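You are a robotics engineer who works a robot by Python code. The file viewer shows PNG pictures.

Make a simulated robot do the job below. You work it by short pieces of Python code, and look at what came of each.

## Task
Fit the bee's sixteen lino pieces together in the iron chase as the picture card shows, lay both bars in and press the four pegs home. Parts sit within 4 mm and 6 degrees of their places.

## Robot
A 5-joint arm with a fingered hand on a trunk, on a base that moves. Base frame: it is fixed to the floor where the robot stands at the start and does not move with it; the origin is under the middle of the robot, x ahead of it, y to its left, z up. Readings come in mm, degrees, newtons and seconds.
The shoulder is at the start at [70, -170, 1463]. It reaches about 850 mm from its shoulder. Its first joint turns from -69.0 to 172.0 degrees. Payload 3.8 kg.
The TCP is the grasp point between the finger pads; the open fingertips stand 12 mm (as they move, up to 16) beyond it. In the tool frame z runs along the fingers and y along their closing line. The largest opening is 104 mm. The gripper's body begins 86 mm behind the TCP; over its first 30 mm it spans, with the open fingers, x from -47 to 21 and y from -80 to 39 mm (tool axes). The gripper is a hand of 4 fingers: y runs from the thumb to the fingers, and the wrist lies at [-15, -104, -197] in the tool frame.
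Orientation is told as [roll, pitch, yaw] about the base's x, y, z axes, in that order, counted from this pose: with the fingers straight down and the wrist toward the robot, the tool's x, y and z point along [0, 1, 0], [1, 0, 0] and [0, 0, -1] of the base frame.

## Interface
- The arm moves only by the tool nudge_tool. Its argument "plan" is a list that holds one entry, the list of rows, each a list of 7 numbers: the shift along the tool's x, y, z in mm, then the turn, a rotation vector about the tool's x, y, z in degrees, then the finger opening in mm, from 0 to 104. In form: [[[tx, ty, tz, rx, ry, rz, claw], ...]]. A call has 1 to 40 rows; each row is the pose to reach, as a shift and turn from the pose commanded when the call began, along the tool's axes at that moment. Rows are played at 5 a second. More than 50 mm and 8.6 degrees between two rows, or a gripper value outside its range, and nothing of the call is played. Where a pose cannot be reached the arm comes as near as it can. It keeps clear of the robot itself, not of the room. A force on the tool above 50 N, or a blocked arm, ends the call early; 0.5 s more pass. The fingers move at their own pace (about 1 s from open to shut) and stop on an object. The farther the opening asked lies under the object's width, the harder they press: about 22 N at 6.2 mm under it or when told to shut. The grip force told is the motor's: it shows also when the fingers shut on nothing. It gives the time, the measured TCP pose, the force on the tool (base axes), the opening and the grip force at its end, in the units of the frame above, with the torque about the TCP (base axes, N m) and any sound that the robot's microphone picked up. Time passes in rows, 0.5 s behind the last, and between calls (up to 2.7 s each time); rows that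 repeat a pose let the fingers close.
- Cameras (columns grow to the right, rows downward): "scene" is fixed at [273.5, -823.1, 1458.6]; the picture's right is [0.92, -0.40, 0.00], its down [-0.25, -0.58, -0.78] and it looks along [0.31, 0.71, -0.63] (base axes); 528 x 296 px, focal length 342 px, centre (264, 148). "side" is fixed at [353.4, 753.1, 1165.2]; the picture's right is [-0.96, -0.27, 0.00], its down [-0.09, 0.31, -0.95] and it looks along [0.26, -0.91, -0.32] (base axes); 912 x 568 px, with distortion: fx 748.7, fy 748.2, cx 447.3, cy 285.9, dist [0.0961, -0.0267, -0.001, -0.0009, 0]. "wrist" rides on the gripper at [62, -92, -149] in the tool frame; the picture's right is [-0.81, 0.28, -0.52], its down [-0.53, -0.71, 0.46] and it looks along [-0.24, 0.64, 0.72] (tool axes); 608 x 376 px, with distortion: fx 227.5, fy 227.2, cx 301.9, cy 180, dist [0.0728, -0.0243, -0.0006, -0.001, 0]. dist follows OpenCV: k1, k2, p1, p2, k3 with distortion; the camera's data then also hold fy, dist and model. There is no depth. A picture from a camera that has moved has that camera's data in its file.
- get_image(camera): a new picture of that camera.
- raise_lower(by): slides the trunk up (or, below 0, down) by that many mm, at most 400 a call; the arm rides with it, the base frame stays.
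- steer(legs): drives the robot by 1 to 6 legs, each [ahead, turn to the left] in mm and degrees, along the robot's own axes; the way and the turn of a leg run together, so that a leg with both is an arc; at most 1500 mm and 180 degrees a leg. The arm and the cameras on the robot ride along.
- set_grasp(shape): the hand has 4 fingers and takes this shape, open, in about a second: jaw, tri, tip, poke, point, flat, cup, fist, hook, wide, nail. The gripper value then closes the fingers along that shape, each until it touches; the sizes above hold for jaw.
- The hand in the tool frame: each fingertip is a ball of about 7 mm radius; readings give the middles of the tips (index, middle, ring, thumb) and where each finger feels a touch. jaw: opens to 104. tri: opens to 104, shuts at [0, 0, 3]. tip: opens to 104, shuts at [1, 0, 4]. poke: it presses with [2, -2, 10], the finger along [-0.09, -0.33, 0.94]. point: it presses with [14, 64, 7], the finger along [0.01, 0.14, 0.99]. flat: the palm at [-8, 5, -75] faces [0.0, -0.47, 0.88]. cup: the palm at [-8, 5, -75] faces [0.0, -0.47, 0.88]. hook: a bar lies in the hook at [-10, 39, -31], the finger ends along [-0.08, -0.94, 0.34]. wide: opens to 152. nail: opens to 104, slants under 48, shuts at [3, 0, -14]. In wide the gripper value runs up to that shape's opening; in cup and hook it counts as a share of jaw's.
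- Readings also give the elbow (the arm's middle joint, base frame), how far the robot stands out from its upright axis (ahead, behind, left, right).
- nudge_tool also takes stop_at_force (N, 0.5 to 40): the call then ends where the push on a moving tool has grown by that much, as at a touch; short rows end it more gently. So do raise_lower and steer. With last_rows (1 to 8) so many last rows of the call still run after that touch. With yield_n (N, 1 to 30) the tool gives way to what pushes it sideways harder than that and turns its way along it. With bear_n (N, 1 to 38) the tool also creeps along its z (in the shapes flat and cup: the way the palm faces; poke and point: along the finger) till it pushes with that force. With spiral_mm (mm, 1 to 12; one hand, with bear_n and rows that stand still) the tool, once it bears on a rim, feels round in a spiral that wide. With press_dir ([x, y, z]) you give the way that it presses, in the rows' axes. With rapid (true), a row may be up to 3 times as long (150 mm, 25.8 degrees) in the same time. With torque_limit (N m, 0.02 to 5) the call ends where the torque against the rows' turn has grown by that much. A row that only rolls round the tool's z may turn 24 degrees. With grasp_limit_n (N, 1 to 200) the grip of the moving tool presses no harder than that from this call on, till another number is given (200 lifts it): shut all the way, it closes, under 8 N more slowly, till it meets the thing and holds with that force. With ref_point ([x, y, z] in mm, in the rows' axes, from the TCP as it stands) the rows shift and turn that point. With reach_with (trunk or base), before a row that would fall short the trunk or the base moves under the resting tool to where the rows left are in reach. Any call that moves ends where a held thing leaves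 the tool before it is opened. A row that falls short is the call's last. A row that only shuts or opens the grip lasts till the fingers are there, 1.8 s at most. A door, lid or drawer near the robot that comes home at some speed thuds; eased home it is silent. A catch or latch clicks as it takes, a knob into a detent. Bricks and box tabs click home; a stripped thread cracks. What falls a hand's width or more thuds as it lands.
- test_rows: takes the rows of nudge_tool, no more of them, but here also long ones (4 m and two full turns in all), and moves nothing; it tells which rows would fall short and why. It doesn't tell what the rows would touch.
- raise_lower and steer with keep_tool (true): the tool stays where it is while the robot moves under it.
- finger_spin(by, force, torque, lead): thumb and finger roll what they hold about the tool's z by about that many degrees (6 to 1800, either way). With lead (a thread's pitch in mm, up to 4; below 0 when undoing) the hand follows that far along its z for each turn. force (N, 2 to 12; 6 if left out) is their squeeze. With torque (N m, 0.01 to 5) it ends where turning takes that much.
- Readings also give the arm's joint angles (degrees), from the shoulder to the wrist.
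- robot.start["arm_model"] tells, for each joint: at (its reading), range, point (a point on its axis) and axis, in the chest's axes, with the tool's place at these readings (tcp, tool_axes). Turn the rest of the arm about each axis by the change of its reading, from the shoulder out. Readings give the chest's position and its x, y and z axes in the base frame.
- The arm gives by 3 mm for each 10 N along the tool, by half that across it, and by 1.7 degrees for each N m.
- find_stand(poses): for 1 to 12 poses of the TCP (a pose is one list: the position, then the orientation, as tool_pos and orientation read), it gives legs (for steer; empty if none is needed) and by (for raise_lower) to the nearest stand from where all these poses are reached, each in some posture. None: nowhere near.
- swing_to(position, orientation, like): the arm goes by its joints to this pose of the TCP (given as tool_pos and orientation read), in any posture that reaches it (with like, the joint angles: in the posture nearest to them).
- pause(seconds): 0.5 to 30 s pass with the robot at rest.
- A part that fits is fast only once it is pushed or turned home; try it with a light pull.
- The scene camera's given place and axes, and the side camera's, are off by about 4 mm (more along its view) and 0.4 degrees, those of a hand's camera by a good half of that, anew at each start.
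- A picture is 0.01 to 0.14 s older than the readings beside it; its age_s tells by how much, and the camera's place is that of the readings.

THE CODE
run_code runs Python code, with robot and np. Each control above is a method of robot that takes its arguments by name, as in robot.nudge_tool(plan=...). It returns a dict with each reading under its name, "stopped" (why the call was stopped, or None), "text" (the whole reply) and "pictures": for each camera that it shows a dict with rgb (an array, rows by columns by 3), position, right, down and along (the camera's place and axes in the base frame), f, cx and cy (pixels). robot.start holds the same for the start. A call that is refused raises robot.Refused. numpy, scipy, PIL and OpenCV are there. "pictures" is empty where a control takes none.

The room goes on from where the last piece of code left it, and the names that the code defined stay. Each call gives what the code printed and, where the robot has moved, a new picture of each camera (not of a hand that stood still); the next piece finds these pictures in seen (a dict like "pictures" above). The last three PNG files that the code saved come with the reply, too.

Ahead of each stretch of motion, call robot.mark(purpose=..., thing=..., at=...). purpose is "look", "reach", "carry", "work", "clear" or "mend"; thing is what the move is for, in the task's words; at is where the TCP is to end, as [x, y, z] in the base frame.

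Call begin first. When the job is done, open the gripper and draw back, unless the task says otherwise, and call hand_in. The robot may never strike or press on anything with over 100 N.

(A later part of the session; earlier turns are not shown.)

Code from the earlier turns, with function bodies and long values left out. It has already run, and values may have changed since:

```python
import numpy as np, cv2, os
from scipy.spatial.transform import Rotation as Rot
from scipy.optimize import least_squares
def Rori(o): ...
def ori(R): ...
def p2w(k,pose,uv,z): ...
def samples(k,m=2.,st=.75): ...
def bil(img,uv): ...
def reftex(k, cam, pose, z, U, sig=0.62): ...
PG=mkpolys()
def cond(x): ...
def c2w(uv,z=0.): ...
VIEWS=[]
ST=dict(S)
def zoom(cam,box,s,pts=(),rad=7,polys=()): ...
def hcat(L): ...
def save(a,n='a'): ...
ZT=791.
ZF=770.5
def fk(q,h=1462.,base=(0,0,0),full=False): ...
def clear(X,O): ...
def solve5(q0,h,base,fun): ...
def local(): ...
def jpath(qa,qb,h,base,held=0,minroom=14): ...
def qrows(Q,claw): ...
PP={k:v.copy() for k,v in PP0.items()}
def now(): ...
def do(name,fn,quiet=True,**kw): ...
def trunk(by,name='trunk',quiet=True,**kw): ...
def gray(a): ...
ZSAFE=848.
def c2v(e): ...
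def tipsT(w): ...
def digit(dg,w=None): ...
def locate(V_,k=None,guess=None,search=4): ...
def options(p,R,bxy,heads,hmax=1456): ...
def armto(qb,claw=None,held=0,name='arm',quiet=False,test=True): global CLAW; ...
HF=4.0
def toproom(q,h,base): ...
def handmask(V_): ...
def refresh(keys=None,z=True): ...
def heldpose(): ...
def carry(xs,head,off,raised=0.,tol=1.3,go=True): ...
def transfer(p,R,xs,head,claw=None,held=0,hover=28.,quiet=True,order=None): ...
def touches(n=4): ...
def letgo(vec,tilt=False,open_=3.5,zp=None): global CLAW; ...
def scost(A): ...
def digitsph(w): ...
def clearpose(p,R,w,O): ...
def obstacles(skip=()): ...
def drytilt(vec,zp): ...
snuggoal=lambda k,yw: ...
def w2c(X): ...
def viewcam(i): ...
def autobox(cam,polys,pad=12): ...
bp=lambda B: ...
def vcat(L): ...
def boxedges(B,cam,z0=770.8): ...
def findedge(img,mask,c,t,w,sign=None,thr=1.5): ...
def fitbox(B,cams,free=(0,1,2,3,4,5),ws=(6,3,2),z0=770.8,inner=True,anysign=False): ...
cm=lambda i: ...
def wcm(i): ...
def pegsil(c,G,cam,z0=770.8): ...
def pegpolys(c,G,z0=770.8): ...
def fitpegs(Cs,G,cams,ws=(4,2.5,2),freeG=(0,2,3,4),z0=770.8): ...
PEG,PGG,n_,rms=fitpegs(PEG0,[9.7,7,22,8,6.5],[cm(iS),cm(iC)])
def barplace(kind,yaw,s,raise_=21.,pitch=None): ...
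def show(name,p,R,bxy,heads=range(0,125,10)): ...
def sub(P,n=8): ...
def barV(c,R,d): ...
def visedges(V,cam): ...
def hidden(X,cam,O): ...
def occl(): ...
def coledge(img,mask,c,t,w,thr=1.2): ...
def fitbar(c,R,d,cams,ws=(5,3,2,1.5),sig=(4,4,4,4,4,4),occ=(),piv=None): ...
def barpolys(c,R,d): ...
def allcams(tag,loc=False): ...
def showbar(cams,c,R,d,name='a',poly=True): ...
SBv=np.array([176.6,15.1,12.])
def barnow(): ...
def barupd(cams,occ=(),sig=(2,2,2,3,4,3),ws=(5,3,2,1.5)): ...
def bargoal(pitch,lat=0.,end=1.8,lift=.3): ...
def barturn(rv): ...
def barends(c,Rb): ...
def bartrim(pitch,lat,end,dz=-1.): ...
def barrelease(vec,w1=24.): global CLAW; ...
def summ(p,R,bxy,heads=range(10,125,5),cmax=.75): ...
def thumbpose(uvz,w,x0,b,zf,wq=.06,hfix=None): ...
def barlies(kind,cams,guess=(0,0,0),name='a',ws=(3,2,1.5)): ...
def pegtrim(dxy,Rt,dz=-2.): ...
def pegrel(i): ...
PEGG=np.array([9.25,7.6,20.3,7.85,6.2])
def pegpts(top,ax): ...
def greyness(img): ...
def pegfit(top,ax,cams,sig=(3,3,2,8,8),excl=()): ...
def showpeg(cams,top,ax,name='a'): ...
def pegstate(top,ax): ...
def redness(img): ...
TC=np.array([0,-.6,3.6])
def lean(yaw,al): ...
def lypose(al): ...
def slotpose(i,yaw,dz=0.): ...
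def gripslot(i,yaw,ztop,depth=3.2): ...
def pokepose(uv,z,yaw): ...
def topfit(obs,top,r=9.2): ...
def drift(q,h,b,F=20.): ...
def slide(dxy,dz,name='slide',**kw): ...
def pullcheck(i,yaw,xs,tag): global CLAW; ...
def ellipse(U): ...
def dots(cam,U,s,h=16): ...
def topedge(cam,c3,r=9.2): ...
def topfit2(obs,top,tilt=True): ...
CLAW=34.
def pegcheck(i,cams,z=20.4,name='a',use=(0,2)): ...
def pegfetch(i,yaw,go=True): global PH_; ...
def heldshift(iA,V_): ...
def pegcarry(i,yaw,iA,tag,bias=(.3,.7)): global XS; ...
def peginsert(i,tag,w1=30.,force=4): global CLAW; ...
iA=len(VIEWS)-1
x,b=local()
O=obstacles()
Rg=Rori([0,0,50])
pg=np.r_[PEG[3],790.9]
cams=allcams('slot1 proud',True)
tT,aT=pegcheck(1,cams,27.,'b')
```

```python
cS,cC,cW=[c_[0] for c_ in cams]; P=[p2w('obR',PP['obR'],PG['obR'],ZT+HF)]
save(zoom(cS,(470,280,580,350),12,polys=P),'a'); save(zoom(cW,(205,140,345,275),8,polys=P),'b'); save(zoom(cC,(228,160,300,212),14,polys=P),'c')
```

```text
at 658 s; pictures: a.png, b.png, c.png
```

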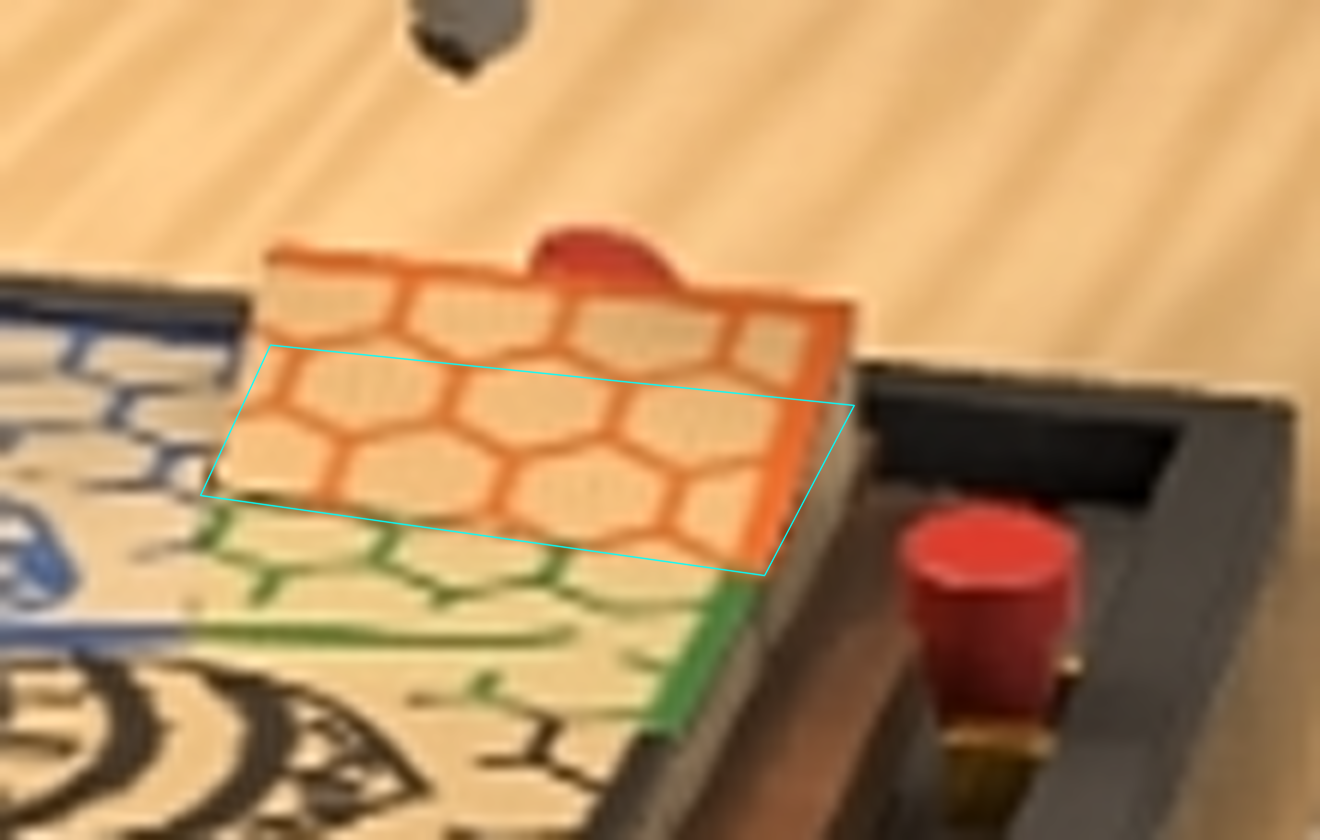

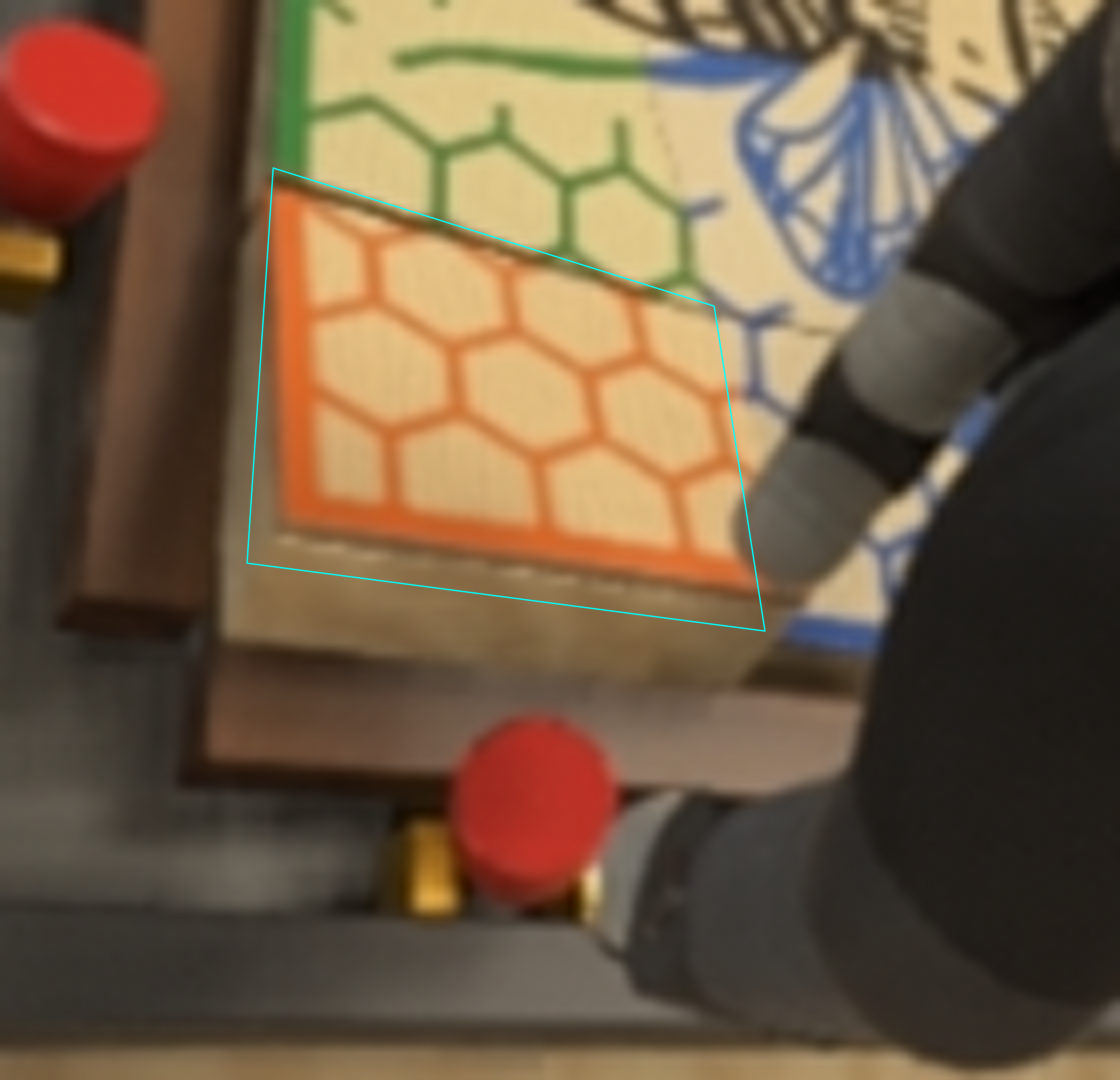

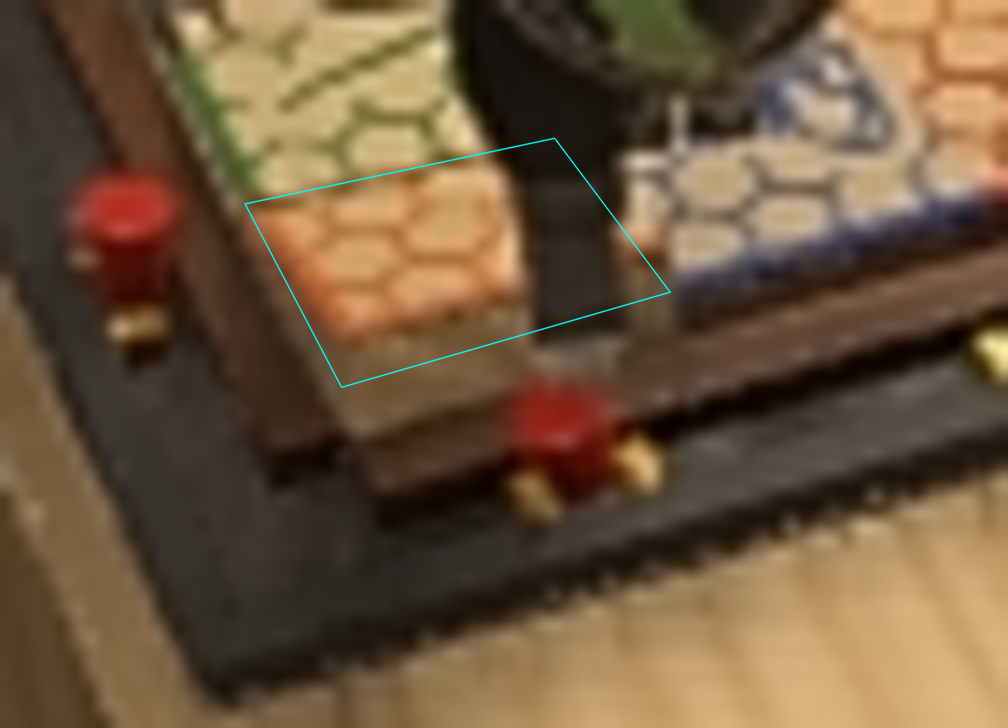

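```python
k='obR'
def fit6all(k,cams,x0,pose):
    U=samples(k,1.8); X0=p2w(k,pose,U,ZT+HF); C=np.r_[pose[:2],ZT+HF]; tf=lambda e,X=X0:(X-C)@Rot.from_rotvec(e[3:],degrees=True).as_matrix().T+C+e[:3]; D=[]
    for cam,mask in cams:
        uv=cam.proj(tf(x0)); ok=~mask[uv[:,1].round().astype(int).clip(0,mask.shape[0]-1),uv[:,0].round().astype(int).clip(0,mask.shape[1]-1)]
        if ok.mean()<.2: continue
        d=(U[ok]-U[ok].mean(0))/20; B=np.linalg.qr(np.c_[np.ones(ok.sum()),d,d**2,d[:,0]*d[:,1]])[0]
        n2=lambda a,B=B:(lambda a:a/np.sqrt(a@a+1e-9))(a.ravel()-B@(B.T@a.ravel()))
        D.append((cam,ok,n2,n2(gray(reftex(k,cam,pose,ZT+HF,U[ok]))),gray(cam.img.astype(np.float32))[...,None]))
    f=lambda e:np.concatenate([n2(bil(img,cam.proj(tf(e-100)[ok])))-ref for cam,ok,n2,ref,img in D])
    r=least_squares(f,x0+100,diff_step=1e-3); return r.x-100,1-r.cost/len(D),tf
best=None
for th in(11,13,15):
  for dy in(0,-1.5):
    e6,n_,tf=fit6all(k,cams,np.array([0,dy,27*np.sin(np.radians(th))-.5,-th,0,0.]),PP[k]); print(e6.round(1),round(n_,3))
    if best is None or n_>best[1]: best=(e6,n_)
e6=best[0]; Tp=tf(e6,p2w(k,PP[k],PG[k],ZT+HF)); Bt=tf(e6,p2w(k,PP[k],PG[k],ZF))
print('top',np.c_[w2c(Tp),Tp[:,2]-ZF].round(1).tolist()); print('bottom',np.c_[w2c(Bt),Bt[:,2]-ZF].round(1).tolist())
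SBP=barlies('S',cams[1:],(-1,0,0),None); refresh(['grR','boR','wingR','tail','redR'])
Pb=barpolys(*SBP,SBv); save(zoom(cW,(205,140,345,275),8,polys=[Tp,Bt]+Pb[:1]),'b')
```

```text
[ -0.6  -1.    6.2 -14.3   0.2   0.2] 0.948
[ -0.6  -1.    6.2 -14.2   0.2   0.1] 0.946
[ -0.6  -1.    6.2 -14.3   0.1   0.2] 0.949
[ -0.6  -1.    6.2 -14.3   0.1   0.2] 0.949
[ -0.6  -1.    6.2 -14.3   0.1   0.2] 0.949
[ -0.6  -1.    6.2 -14.3   0.1   0.2] 0.95
top [[199.9, 114.4, 22.5], [247.8, 110.2, 34.8], [248.2, 179.2, 34.6], [194.9, 179.4, 21.0]]
bottom [[205.3, 114.3, 1.2], [253.3, 110.1, 13.4], [253.6, 179.1, 13.3], [200.4, 179.4, -0.3]]
S centre [258.3  90.2] ends [259.5   1.9] [257.1 178.5] [72 19] 0.21
grR [-2.0, -0.6, 0.0]; boR [-1.5, -1.3, 0.4]; wingR [-2.0, -0.6, -0.0]; tail [-1.6, -0.9, -0.0]; redR [-2.3, -1.1, 0.3];
at 658 s; pictures: b.png
```

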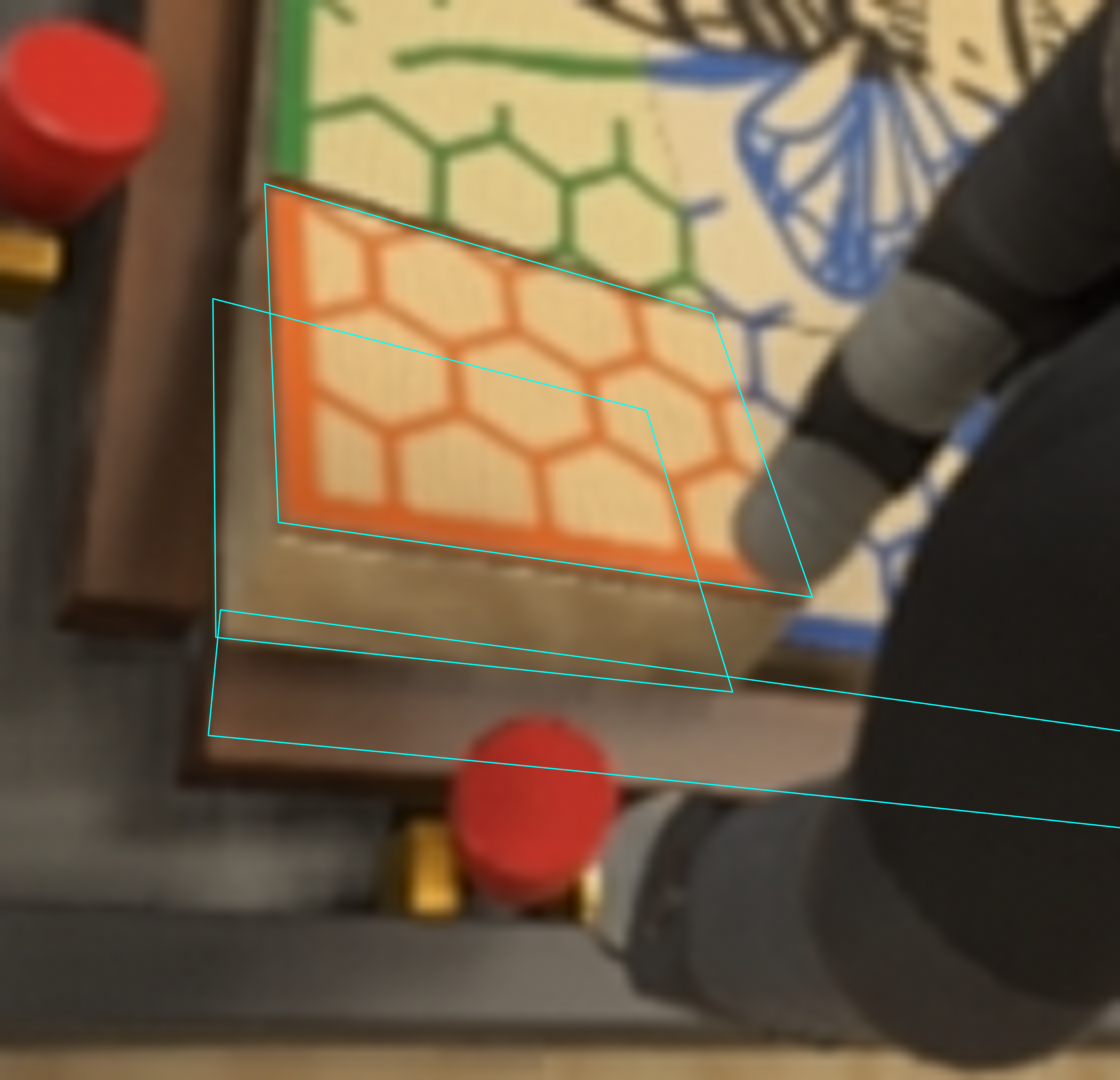

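```python
for g in((1.5,0,0),(2.5,0,0)): SBP=barlies('S',cams[1:],g,None,ws=(2,1.5))
Pb=barpolys(*SBP,SBv); save(zoom(cW,(205,200,345,275),8,polys=[Bt]+Pb[:1]),'b')
x,b=local(); print(x); W1=60.
for yaw0 in(75,85):
    P=c2w(np.array([260.5,163.]),808.3); T_=tipsT(W1)
    def f(y):
        p_,R_=fk(y[:5],y[5],b); X=p_+T_@R_.T; o=ori(R_); return np.r_[5*(X[2]-P),2*(X[:2,2].mean()-X[2,2]-14),.5*(o[2]-yaw0),.5*o[0]]
    y=least_squares(f,np.r_[-50,50,80,20,45,1400.]).x; pT,RT_=fk(y[:5],y[5],b); print(y.round(1),ori(RT_).round(1),round(cond(y),2),drift(y[:5],y[5],b,5))
Q,info=jpath(x[:5],y[:5],x[5],b); print(info,[fk(q,x[5],b)[0].round().tolist() for q in Q])
```

```text
S centre [259.3  90.3] ends [258.6   2. ] [259.9 178.6] [80 27] 0.18
S centre [259.3  90.3] ends [258.6   2. ] [259.9 178.6] [79 26] 0.18
[ -48.9    45.4    79.9     4.4    50.8  1461.26]
[ -44.3   41.9   76.3   17.    39.9 1432. ] [  0.  -11.2  75. ] 0.17 [0.4 0.4 0.3]
[ -50.7   49.7   82.9   19.7   40.4 1394.9] [ -0.  -11.2  85. ] 0.17 [0.3 0.4 0.2]
{'room': 31, 'tilt': 11, 'length': 68, 'rows': 7} [[534.0, -238.0, 848.0], [531.0, -229.0, 856.0], [527.0, -219.0, 864.0], [523.0, -210.0, 871.0], [520.0, -202.0, 877.0], [518.0, -195.0, 883.0], [517.0, -192.0, 885.0]]
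at 658 s; pictures: b.png
```

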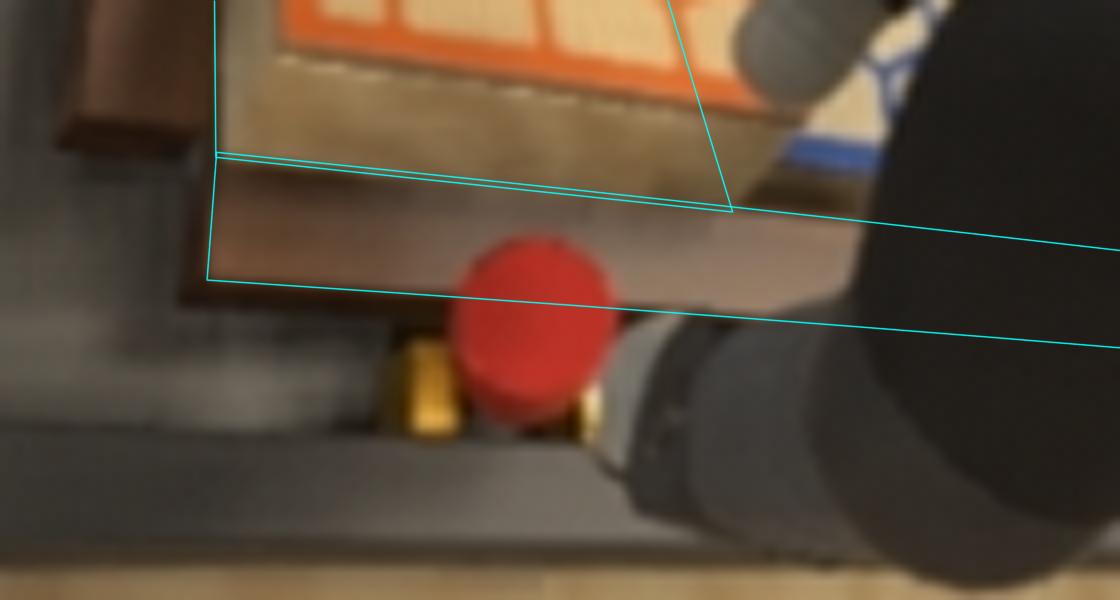

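```python
import inspect
print(y, now())
```

```text
[ -50.75   49.75   82.92   19.71   40.37 1394.88] (array([ 535.51, -242.33,  842.91]), array([[-0.91,  0.42,  0.  ],
       [ 0.42,  0.91,  0.01],
       [ 0.  ,  0.01, -1.  ]]))
at 658 s; pictures: none, as the robot has not moved
```

```python
cams=allcams('pre-mend')
c=c2w(np.array([235.,150.]),ZF+20)
ims=[]
for cam,_ in cams:
    u=cam.proj(c); h=int(70*cam.fx/((c-cam.C)@cam.R[2])); ims.append(zoom(cam,(u[0]-h,u[1]-h*.8,u[0]+h,u[1]+h*.8),max(1,int(260/h))))
save(hcat(ims),'a'); save(cams[2][0].img,'b')
```

```text
at 658 s; pictures: a.png, b.png
```

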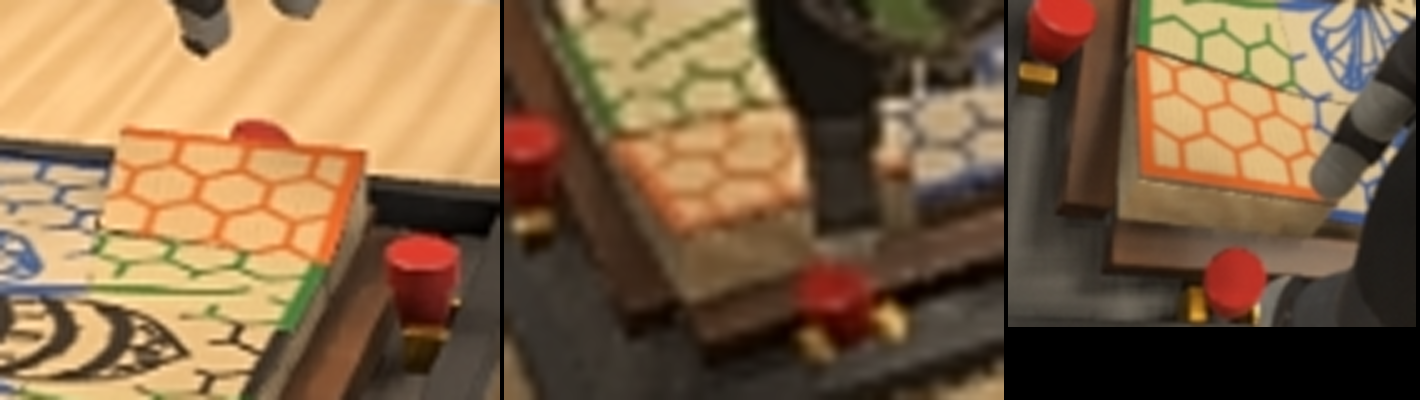

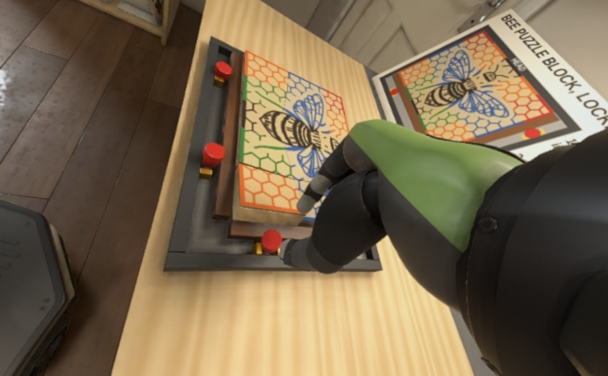

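```python
x,b=local(); pm,Rm=fk(y[:5],y[5],b); print(pm.round(1),ori(Rm).round(1))
robot.mark(purpose='mend',thing='the tipped lower right orange piece',at=pm.round().tolist())
armto(y[:5],60.,0)
trunk(808.3+24-digit('T')[2],'down',False)
cams=allcams('mend hover',True); e=locate(VIEWS[-1])[1]; print('bias',e.round(1))
T=digit('T')+e[:3]; print('thumb',w2c(T).round(1),T[2].round(1), ST['fingertips'])
p,R=now(); F=p+e[:3]+np.array(ST['fingertips'])@R.T; print([np.r_[w2c(f),f[2]-ZF].round(1) for f in F])
c=c2w(np.array([245.,150.]),ZF+30)
ims=[]
for cam,_ in cams:
    u=cam.proj(c); h=int(60*cam.fx/((c-cam.C)@cam.R[2])); ims.append(zoom(cam,(u[0]-h,u[1]-h*.9,u[0]+h,u[1]+h*.8),max(1,int(280/h)),pts=[F[3]]))
save(hcat(ims),'a')
```

```text
[ 516.8 -192.5  818.9] [ -0.  -11.2  85. ]
arm t 659.4 {'room': 31, 'tilt': 11, 'length': 68, 'rows': 7} 7 dq 0.2
down t 660.5 p [ 516.2 -192.   843.2] o [ -0.  -11.2  85.2] F [0.3, 0.2, -0.3] w 58.5 0.0 res [0.5 0.3 0.7]  
bias [-0.   1.2 -0.1  0.   0.  -0. ]
thumb [258.9 163.5] 832.6 [[0.0, 37.1, 3.9], [-9.3, -3.7, -46.8], [-24.8, -7.1, -55.0], [0.2, -38.5, 3.3]]
[array([185.5, 158.5,  71.7]), array([235.8, 152.5, 113.6]), array([241.8, 137.3, 121. ]), array([259.6, 163.5,  57.7])]
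at 661 s; pictures: scene, wrist, side, a.png
```

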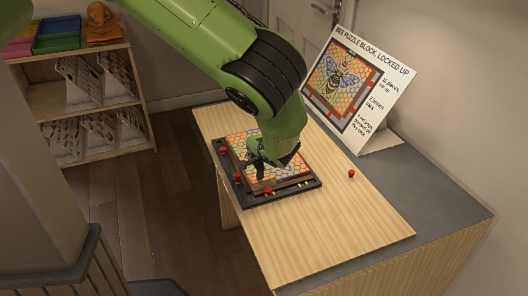

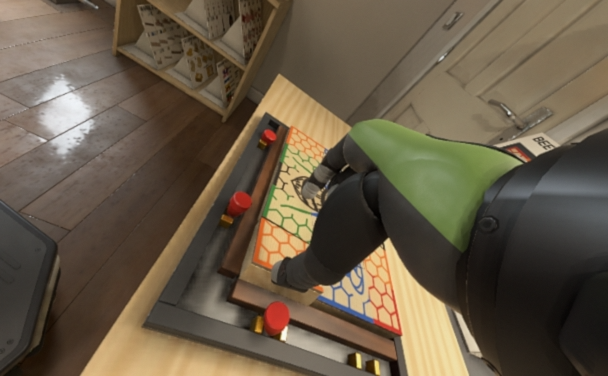

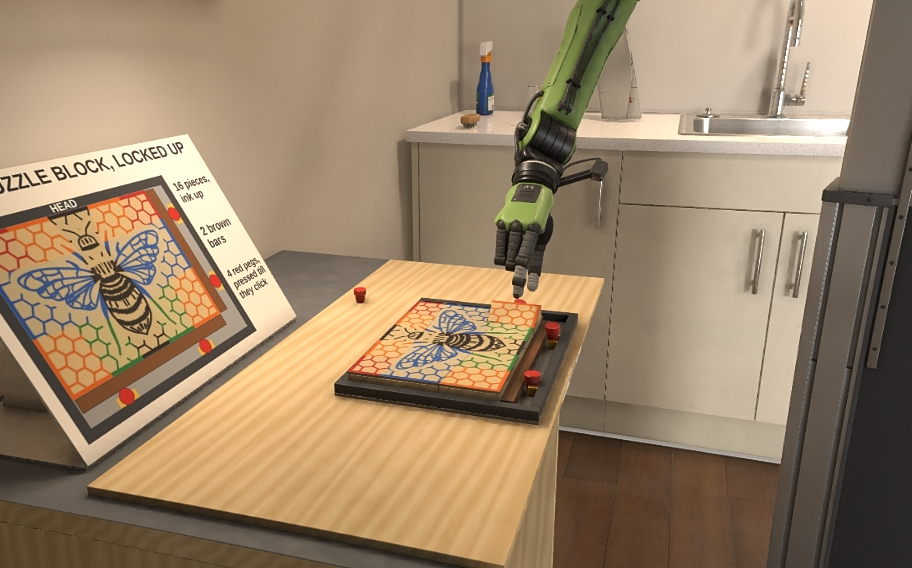

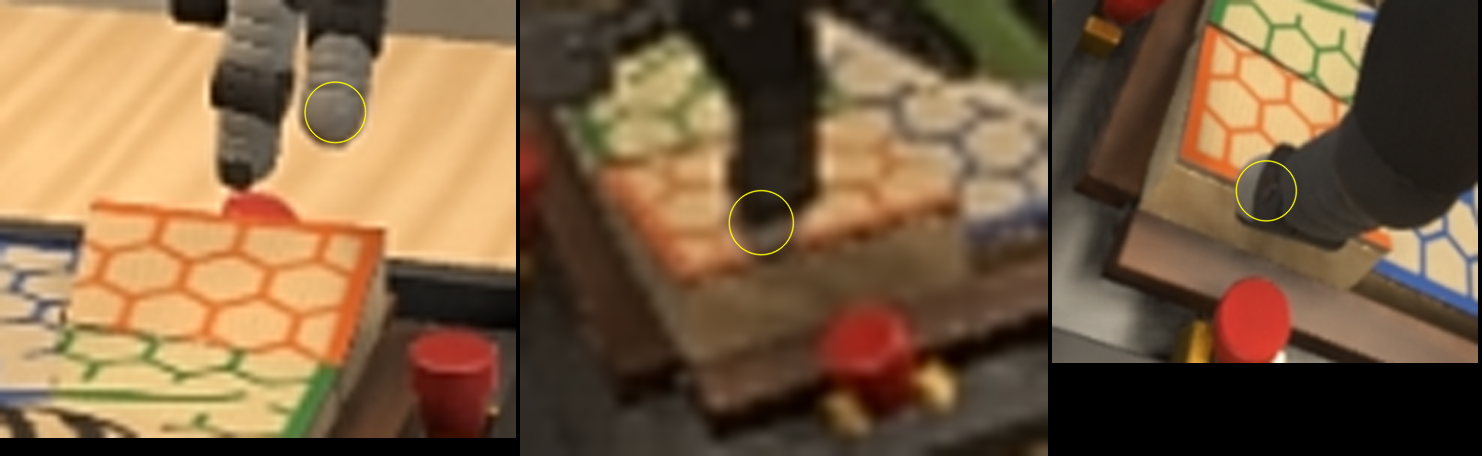

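```python
trunk(808.3-digit('T')[2],'beside',False,stop_at_force=3)
assert not ST['stopped']
def tslide(duv,dz,name='push',n=3,**kw):
    x,b=local(); p,R=now(); Tt=np.array(ST['fingertips'])[3]; P=p+R@Tt+np.r_[c2v(np.array(duv,float))[:2],dz]
    q=solve5(x[:5],x[5],b,lambda p_,R_:np.r_[10*(p_+R_@Tt-P),Rot.from_matrix(R_@R.T).as_rotvec(degrees=True)])
    p1,R1=fk(q,x[5],b); print('turn',Rot.from_matrix(R1@R.T).as_rotvec(degrees=True).round(1),'miss',(p1+R1@Tt-P).round(1))
    rows=qrows(np.array([x[:5]+(q-x[:5])*s for s in np.arange(1,n+1)/n]),CLAW); return do(name,robot.nudge_tool,False,plan=[rows],**kw)
def thumbnow(e=(0,1.2,0)):
    p,R=now(); f=p+np.array(e)+R@np.array(ST['fingertips'])[3]; return np.r_[w2c(f),f[2]-ZF].round(1)
print(thumbnow())
tslide((253.3-thumbnow()[0],0),0,stop_at_force=5)
print(thumbnow(),ST.get('touch'))
cams=allcams('mend pushed',True); e=locate(VIEWS[-1])[1]; print('bias',e.round(1))
def showR(cams,name='a',c=(245.,150.),z=25):
    c=c2w(np.array(c),ZF+z); ims=[]
    for cam,_ in cams:
        u=cam.proj(c); h=int(60*cam.fx/((c-cam.C)@cam.R[2])); ims.append(zoom(cam,(u[0]-h,u[1]-h*.9,u[0]+h,u[1]+h*.8),max(1,int(280/h))))
    save(hcat(ims),name)
showR(cams)
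```

```text
beside t 662.6 p [ 516.2 -192.2  818.3] o [ -0.1 -11.1  85.2] F [-0.3, 0.0, -0.3] w 58.5 0.1 res [ 0.5  1.4 -0. ]  
[259.8 163.5  32.9]
turn [ 0.2 -0.3 -0.3] miss [-0. -0.  0.]
push t 663.7 p [ 516.2 -185.1  819.2] o [ -0.1 -11.5  84.8] F [0.2, -1.5, 0.5] w 60.1 0.1 res [-0.3 -0.5 -1.8]  
[253.  163.5  33.6] [None, None, None, [0.0, -33.0, 5.7]]
bias [ 0.5  1.2 -0.9  0.   0.  -0. ]
at 664 s; pictures: scene, wrist, side, a.png
```

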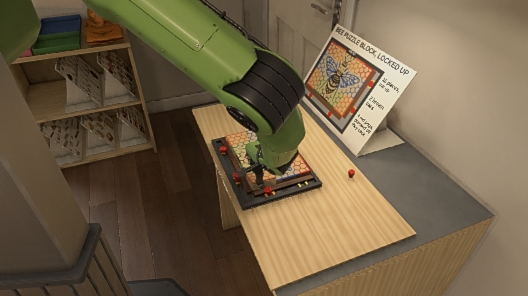

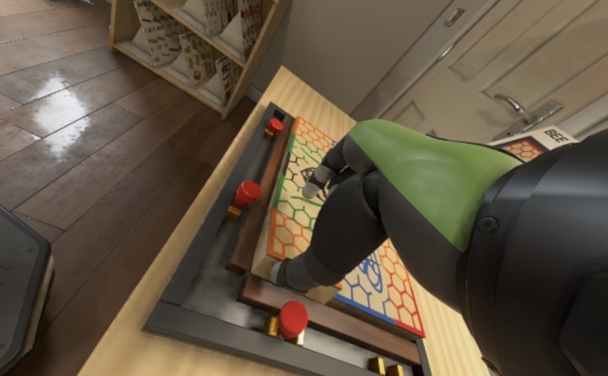

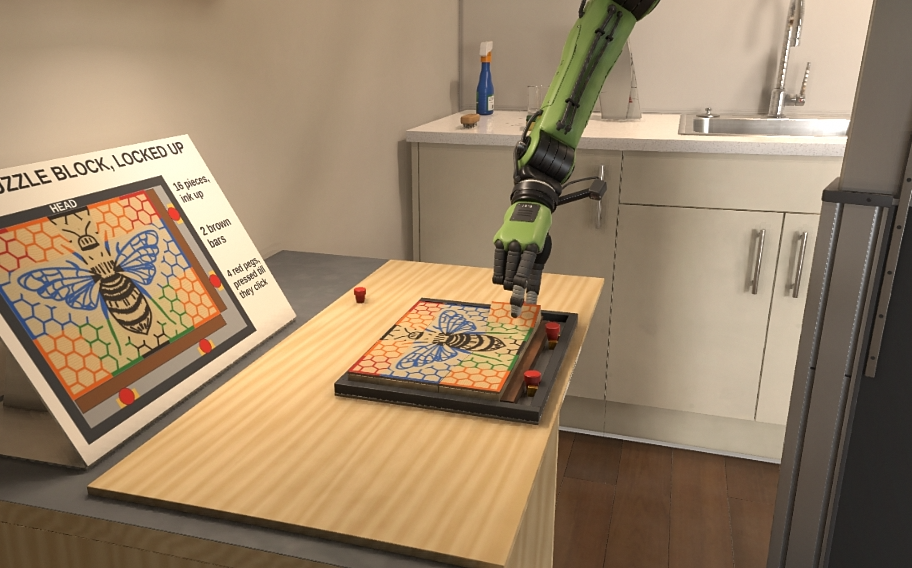

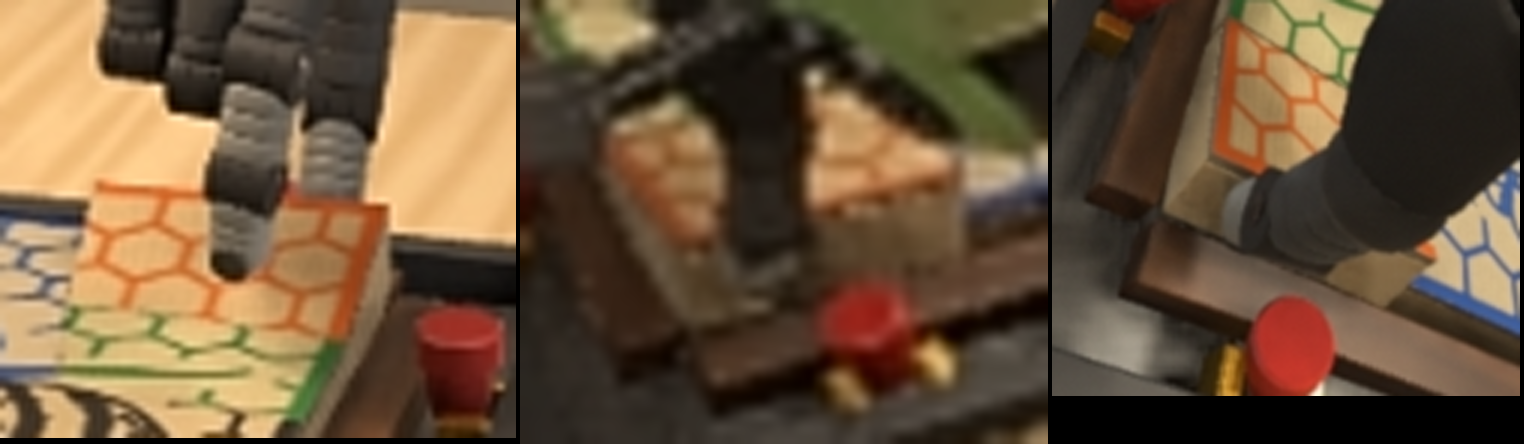

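```python
def obRfit(cams,x0):
    e_,sc,tf=fit6all('obR',cams,np.array(x0,float),PP['obR'])
    X=p2w('obR',PP['obR'],PG['obR'],ZT+HF); A=tf(e_,X); Bm=tf(e_,X-[0,0,22])
    idx=np.argsort(-w2c(X)[:,0])[:2] if False else None
    uv=np.array([w2c(a) for a in X]); cor=[np.argmax(uv@d) for d in([-1,-1],[1,-1],[1,1],[-1,1])]
    print('e',e_.round(1),'score',round(sc,3)); print(' top',[np.r_[w2c(A[i]),A[i][2]-ZF].round(1).tolist() for i in cor]); print(' bot',[np.r_[w2c(Bm[i]),Bm[i][2]-ZF].round(1).tolist() for i in cor]); return e_
for x0 in ([0,0,6,-14,0,0],[0,1,6,-13,0,0],[0,2,6,-15,0,0]):
    e6=obRfit(cams,x0)
pre=[cm(len(VIEWS)-9),cm(len(VIEWS)-8),wcm(len(VIEWS)-7)]
print([VIEWS[i]['tag'] for i in range(-9,0)])
obRfit(pre,[0,0,6,-14,0,0])
```

```text
e [  0.    0.8   5.9 -15.1   2.3  -0.8] score 0.802
 top [[198.8, 113.6, 20.7], [246.7, 109.9, 33.5], [245.6, 178.9, 35.8], [192.5, 178.5, 21.4]]
 bot [[204.6, 114.4, -0.5], [252.4, 110.7, 12.2], [251.3, 179.7, 14.6], [198.2, 179.3, 0.2]]
e [  0.    0.9   5.8 -15.1   2.1  -0.7] score 0.822
 top [[198.7, 113.6, 20.8], [246.5, 109.9, 33.6], [245.5, 178.8, 35.7], [192.4, 178.5, 21.3]]
 bot [[204.4, 114.3, -0.4], [252.2, 110.6, 12.4], [251.3, 179.5, 14.4], [198.2, 179.2, 0.1]]
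e [  0.    0.9   5.9 -15.2   2.1  -0.8] score 0.838
 top [[198.7, 113.6, 20.8], [246.5, 109.9, 33.7], [245.5, 178.9, 35.7], [192.4, 178.5, 21.3]]
 bot [[204.5, 114.3, -0.4], [252.3, 110.6, 12.4], [251.2, 179.6, 14.5], [198.2, 179.2, 0.0]]
['pre-mend', 'pre-mend', 'pre-mend', 'mend hover', 'mend hover', 'mend hover', 'mend pushed', 'mend pushed', 'mend pushed']
e [ -0.6  -1.    6.2 -14.3   0.1   0.2] score 0.949
 top [[199.9, 114.4, 22.5], [247.8, 110.2, 34.7], [248.2, 179.2, 34.6], [194.9, 179.4, 21.0]]
 bot [[205.3, 114.3, 1.1], [253.3, 110.1, 13.4], [253.6, 179.1, 13.3], [200.3, 179.4, -0.3]]
at 664 s; pictures: none, as the robot has not moved
```

```python
trunk(-12.5,'drag down',False,stop_at_force=6)
print(thumbnow(),ST.get('touch'))
cams=allcams('mend down',True); showR(cams)
for x0 in ([0,0,0,0,0,0],[0,1,3,-7,0,0],[0,1,6,-14,0,0]): e6=obRfit(cams,x0)
```

```text
drag down t 665.2 p [ 516.  -186.   805.3] o [ -0.2 -11.5  84.7] F [0.3, -2.5, -1.3] w 59.4 0.1 res [ 0.2 -0.1 -0.2]  
[252.7 163.7  20.4] [None, None, None, [0.7, -31.0, 3.2]]
e [-0.9 -0.6  0.9 -2.6  1.1 -1.2] score 0.764
 top [[199.5, 114.2, 21.3], [249.0, 111.1, 23.4], [247.7, 180.1, 24.7], [192.8, 179.1, 22.2]]
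 bot [[200.5, 114.6, -0.7], [250.0, 111.5, 1.5], [248.7, 180.5, 2.7], [193.8, 179.5, 0.2]]
e [-0.8 -0.1  1.  -2.5  0.3 -0.3] score 0.796
 top [[198.5, 114.5, 21.9], [247.9, 110.6, 24.0], [247.8, 179.6, 24.3], [192.8, 179.5, 21.9]]
 bot [[199.4, 114.6, -0.1], [248.9, 110.7, 2.0], [248.7, 179.7, 2.3], [193.8, 179.5, -0.1]]
e [ -1.5   0.2   5.1 -27.6  -2.7  -8. ] score 0.435
 top [[204.6, 112.2, 19.0], [248.5, 115.4, 42.0], [240.4, 183.7, 36.1], [192.1, 175.7, 10.9]]
 bot [[214.9, 111.7, -0.5], [258.8, 114.9, 22.5], [250.6, 183.2, 16.6], [202.4, 175.2, -8.6]]
at 665 s; pictures: scene, wrist, side, a.png
```

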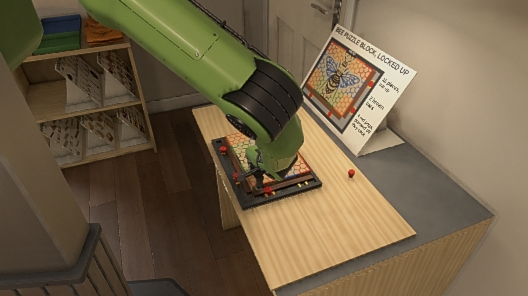

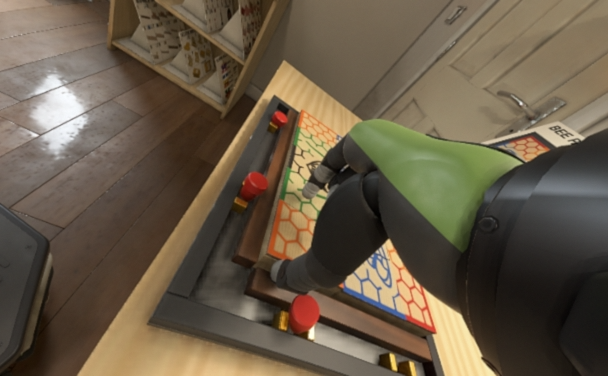

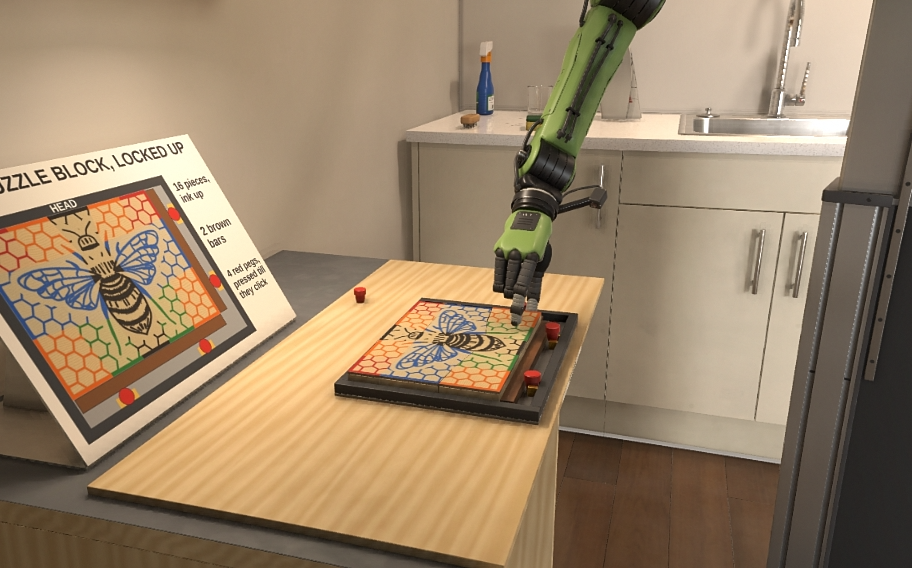

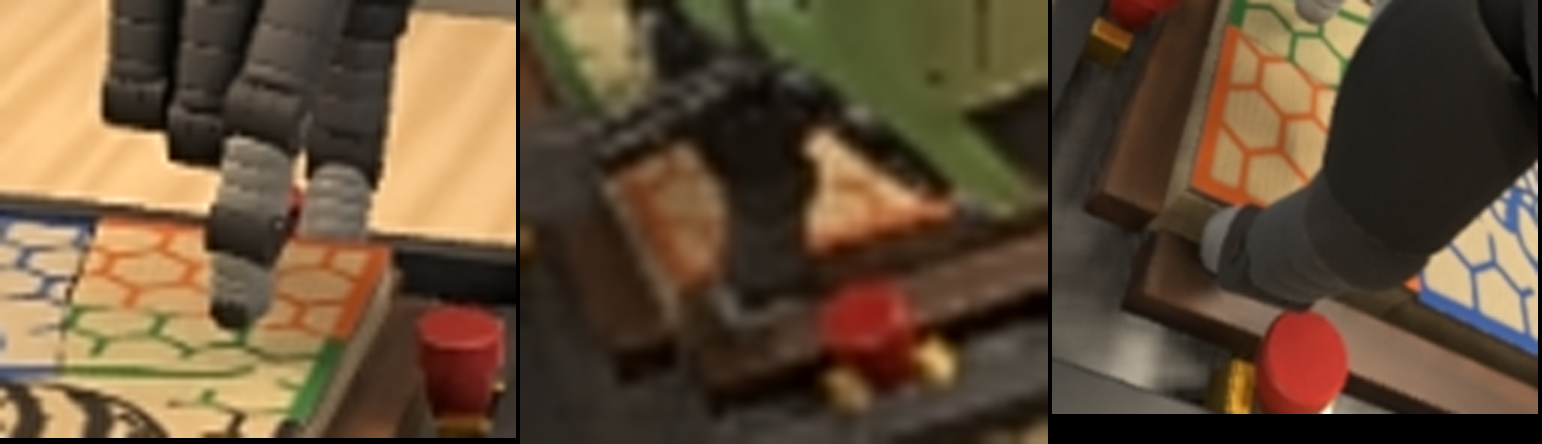

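```python
robot.mark(purpose='clear',thing='the lower right orange piece',at=(now()[0]+[0,-7,40]).round().tolist())
tslide((7.,0.5),0,'off')
print(thumbnow(),ST.get('touch'))
assert not ST.get('touch') and np.linalg.norm(ST['wrist_force'])<1.2
Rg=Rori([0,0,50]); pg=np.r_[PEG[3],791.1-3.8]-Rg@TC; x,b=local()
for yw in (30,40,50,60,70):
    Rg=Rori([0,0,yw]); pg=np.r_[PEG[3],791.1-3.8]-Rg@TC; o=options(pg,Rg,b[:2],[b[2]]); ps,Rs=gripslot(0,yw,ZF+27); o2=options(ps,Rs,b[:2],[b[2]]); print(yw,o.round(1),o2.round(1))
cams=allcams('mend off',True); showR(cams); e6=obRfit(cams,[0,0,0,0,0,0])
```

```text
turn [-0.2  0.4  0.3] miss [ 0.  0. -0.]
off t 666.3 p [ 515.  -192.5  805.5] o [ -0.1 -11.2  85.2] F [-1.2, -0.1, 0.1] w 58.7 0.1 res [-0.6  0.1  0.7]  
[258.6 164.5  20.8] None
Traceback (most recent call last):
  File "code200", line 4, in <module>
    assert not ST.get('touch') and np.linalg.norm(ST['wrist_force'])<1.2
           ^^^^^^^^^^^^^^^^^^^^^^^^^^^^^^^^^^^^^^^^^^^^^^^^^^^^^^^^^^^^^
AssertionError
at 666 s; pictures: scene, wrist, side
```

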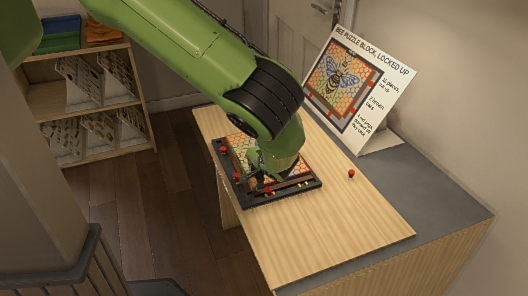

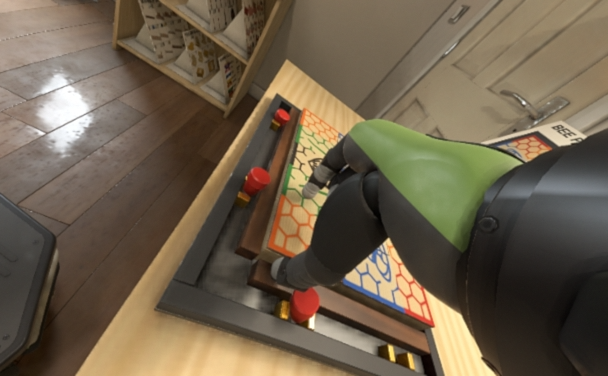

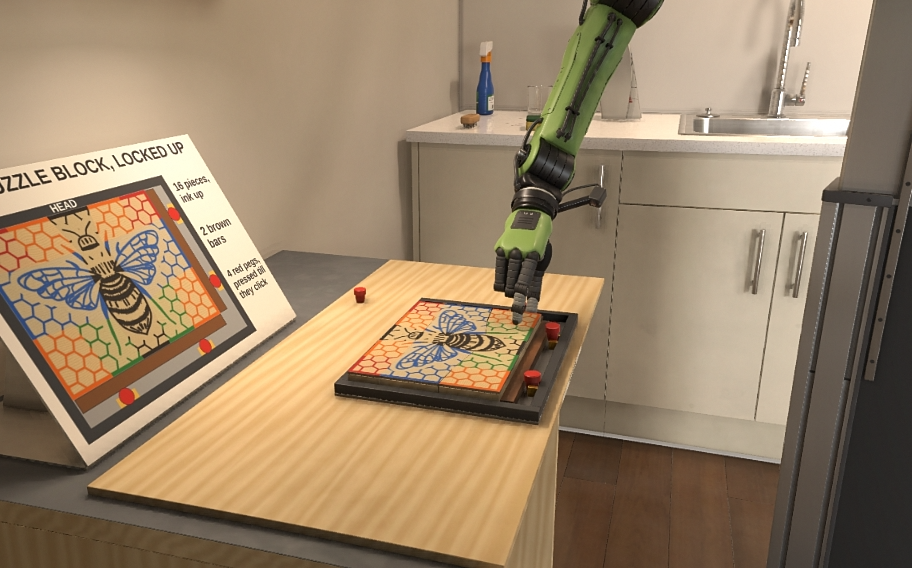

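```python
Fs=[]
for i in range(6):
    r=robot.get_image(camera='wrist'); Fs.append(r.get('wrist_force'))
print(Fs)
cams=allcams('mend off',True); showR(cams); e6=obRfit(cams,[0,0,0,0,0,0])
x,b=local()
for yw in (30,40,50,60,70):
    Rg=Rori([0,0,yw]); pg=np.r_[PEG[3],791.1-3.8]-Rg@TC; o=options(pg,Rg,b[:2],[b[2]]); ps,Rs=gripslot(0,yw,ZF+27); o2=options(ps,Rs,b[:2],[b[2]]); print(yw,o.round(1),o2.round(1))
```

```text
[None, None, None, None, None, None]
e [-0.8 -0.2 -0.2  0.3  0.3 -0.4] score 0.792
 top [[198.6, 114.4, 21.8], [248.2, 110.6, 21.5], [247.9, 179.6, 21.8], [192.9, 179.4, 22.1]]
 bot [[198.5, 114.5, -0.2], [248.0, 110.7, -0.5], [247.8, 179.7, -0.2], [192.8, 179.5, 0.1]]
30 [[ -54.4   75.8   62.4    3.   110.2 1276.4   72.1    0.2]] []
40 [[ -52.1   74.6   57.6   13.   100.3 1271.9   72.1    0.2]] [[ -40.    48.3   69.    -4.3   72.  1420.4   72.1    0.3]]
50 [[ -51.5   75.1   53.2   23.3   92.7 1260.1   72.1    0.2]] [[ -45.2   53.5   71.7    2.    70.3 1395.9   72.1    0.2]]
60 [[ -51.9   76.7   48.9   33.7   86.2 1242.1   72.1    0.2]] [[ -49.1   58.    72.2    9.3   67.4 1376.4   72.1    0.1]]
70 [[ -52.8   79.3   43.7   45.1   80.9 1214.2   72.1    0.3]] [[ -52.4   62.3   71.5   17.1   63.9 1358.1   72.1    0.2]]
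at 666 s; pictures: a.png
```

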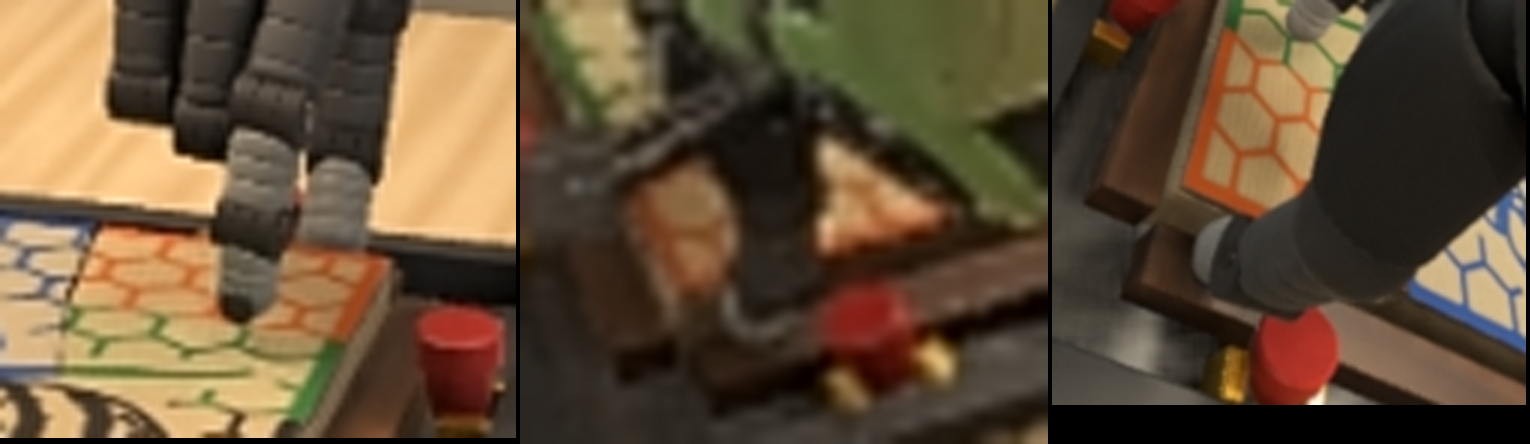

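```python
yaw=43; Rg=Rori([0,0,yaw]); pg=np.r_[PEG[3],791.1-3.8]-Rg@TC; x,b=local()
robot.mark(purpose='reach',thing='the fourth red peg',at=pg.round().tolist())
xs=options(pg,Rg,b[:2],[b[2]])[0]; print(xs.round(1),ZSAFE,PEGG,TC)
transfer(pg-[-.3,1.,0]-Rg@[0,.8,0],Rg,xs,b[2],claw=32.,hover=22.)
print(pegrel(3)); refresh(); 
cams=allcams('hover peg3',True); showpeg(cams,np.r_[PEG[3],791.1],np.array([0,0,1.]))
barlies('S',cams[:2],(1,0,0),'b')
```

```text
[ -51.8   74.7   56.3   16.1   97.9 1269.1   72.1    0.2] 848.0 [ 9.25  7.6  20.3   7.85  6.2 ] [ 0.  -0.6  3.6]
arm t 669.9 {'room': 28, 'tilt': 11, 'length': 297, 'rows': 11} 11 dq 0.5
hand off the peg [-0.5  0.2] [-0. -0.] z bias 0.6 20
(array([-0.26,  0.1 ]), np.float64(0.5826731961559072))
redL [-1.1, -0.9, 0.0]; otL [-1.3, -0.8, 0.2]; head [-1.8, -1.0, -0.2]; otR [-2.1, -0.9, 0.0]; redR [-2.2, -1.1, 0.3]; boL [-1.2, -1.2, -0.1]; wingL [-1.6, -0.9, 0.1]; thorax [-2.1, -0.7, -0.0]; abd [-1.9, -0.6, -0.3]; wingR [-2.2, -0.6, 0.0]; boR [-1.5, -1.4, 0.4]; obL [-1.2, -0.8, 0.0]; grL [-1.5, -0.7, 0.1]; tail [-1.7, -1.0, 0.0]; grR [-2.1, -0.3, 0.0]; obR [-2.4, -0.4, 0.1]; 
S centre [259.1  90.1] ends [258.8   1.8] [259.5 178.4] [ 5 82] 0.17
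at 672 s; pictures: scene, wrist, side, a.png, b.png
```

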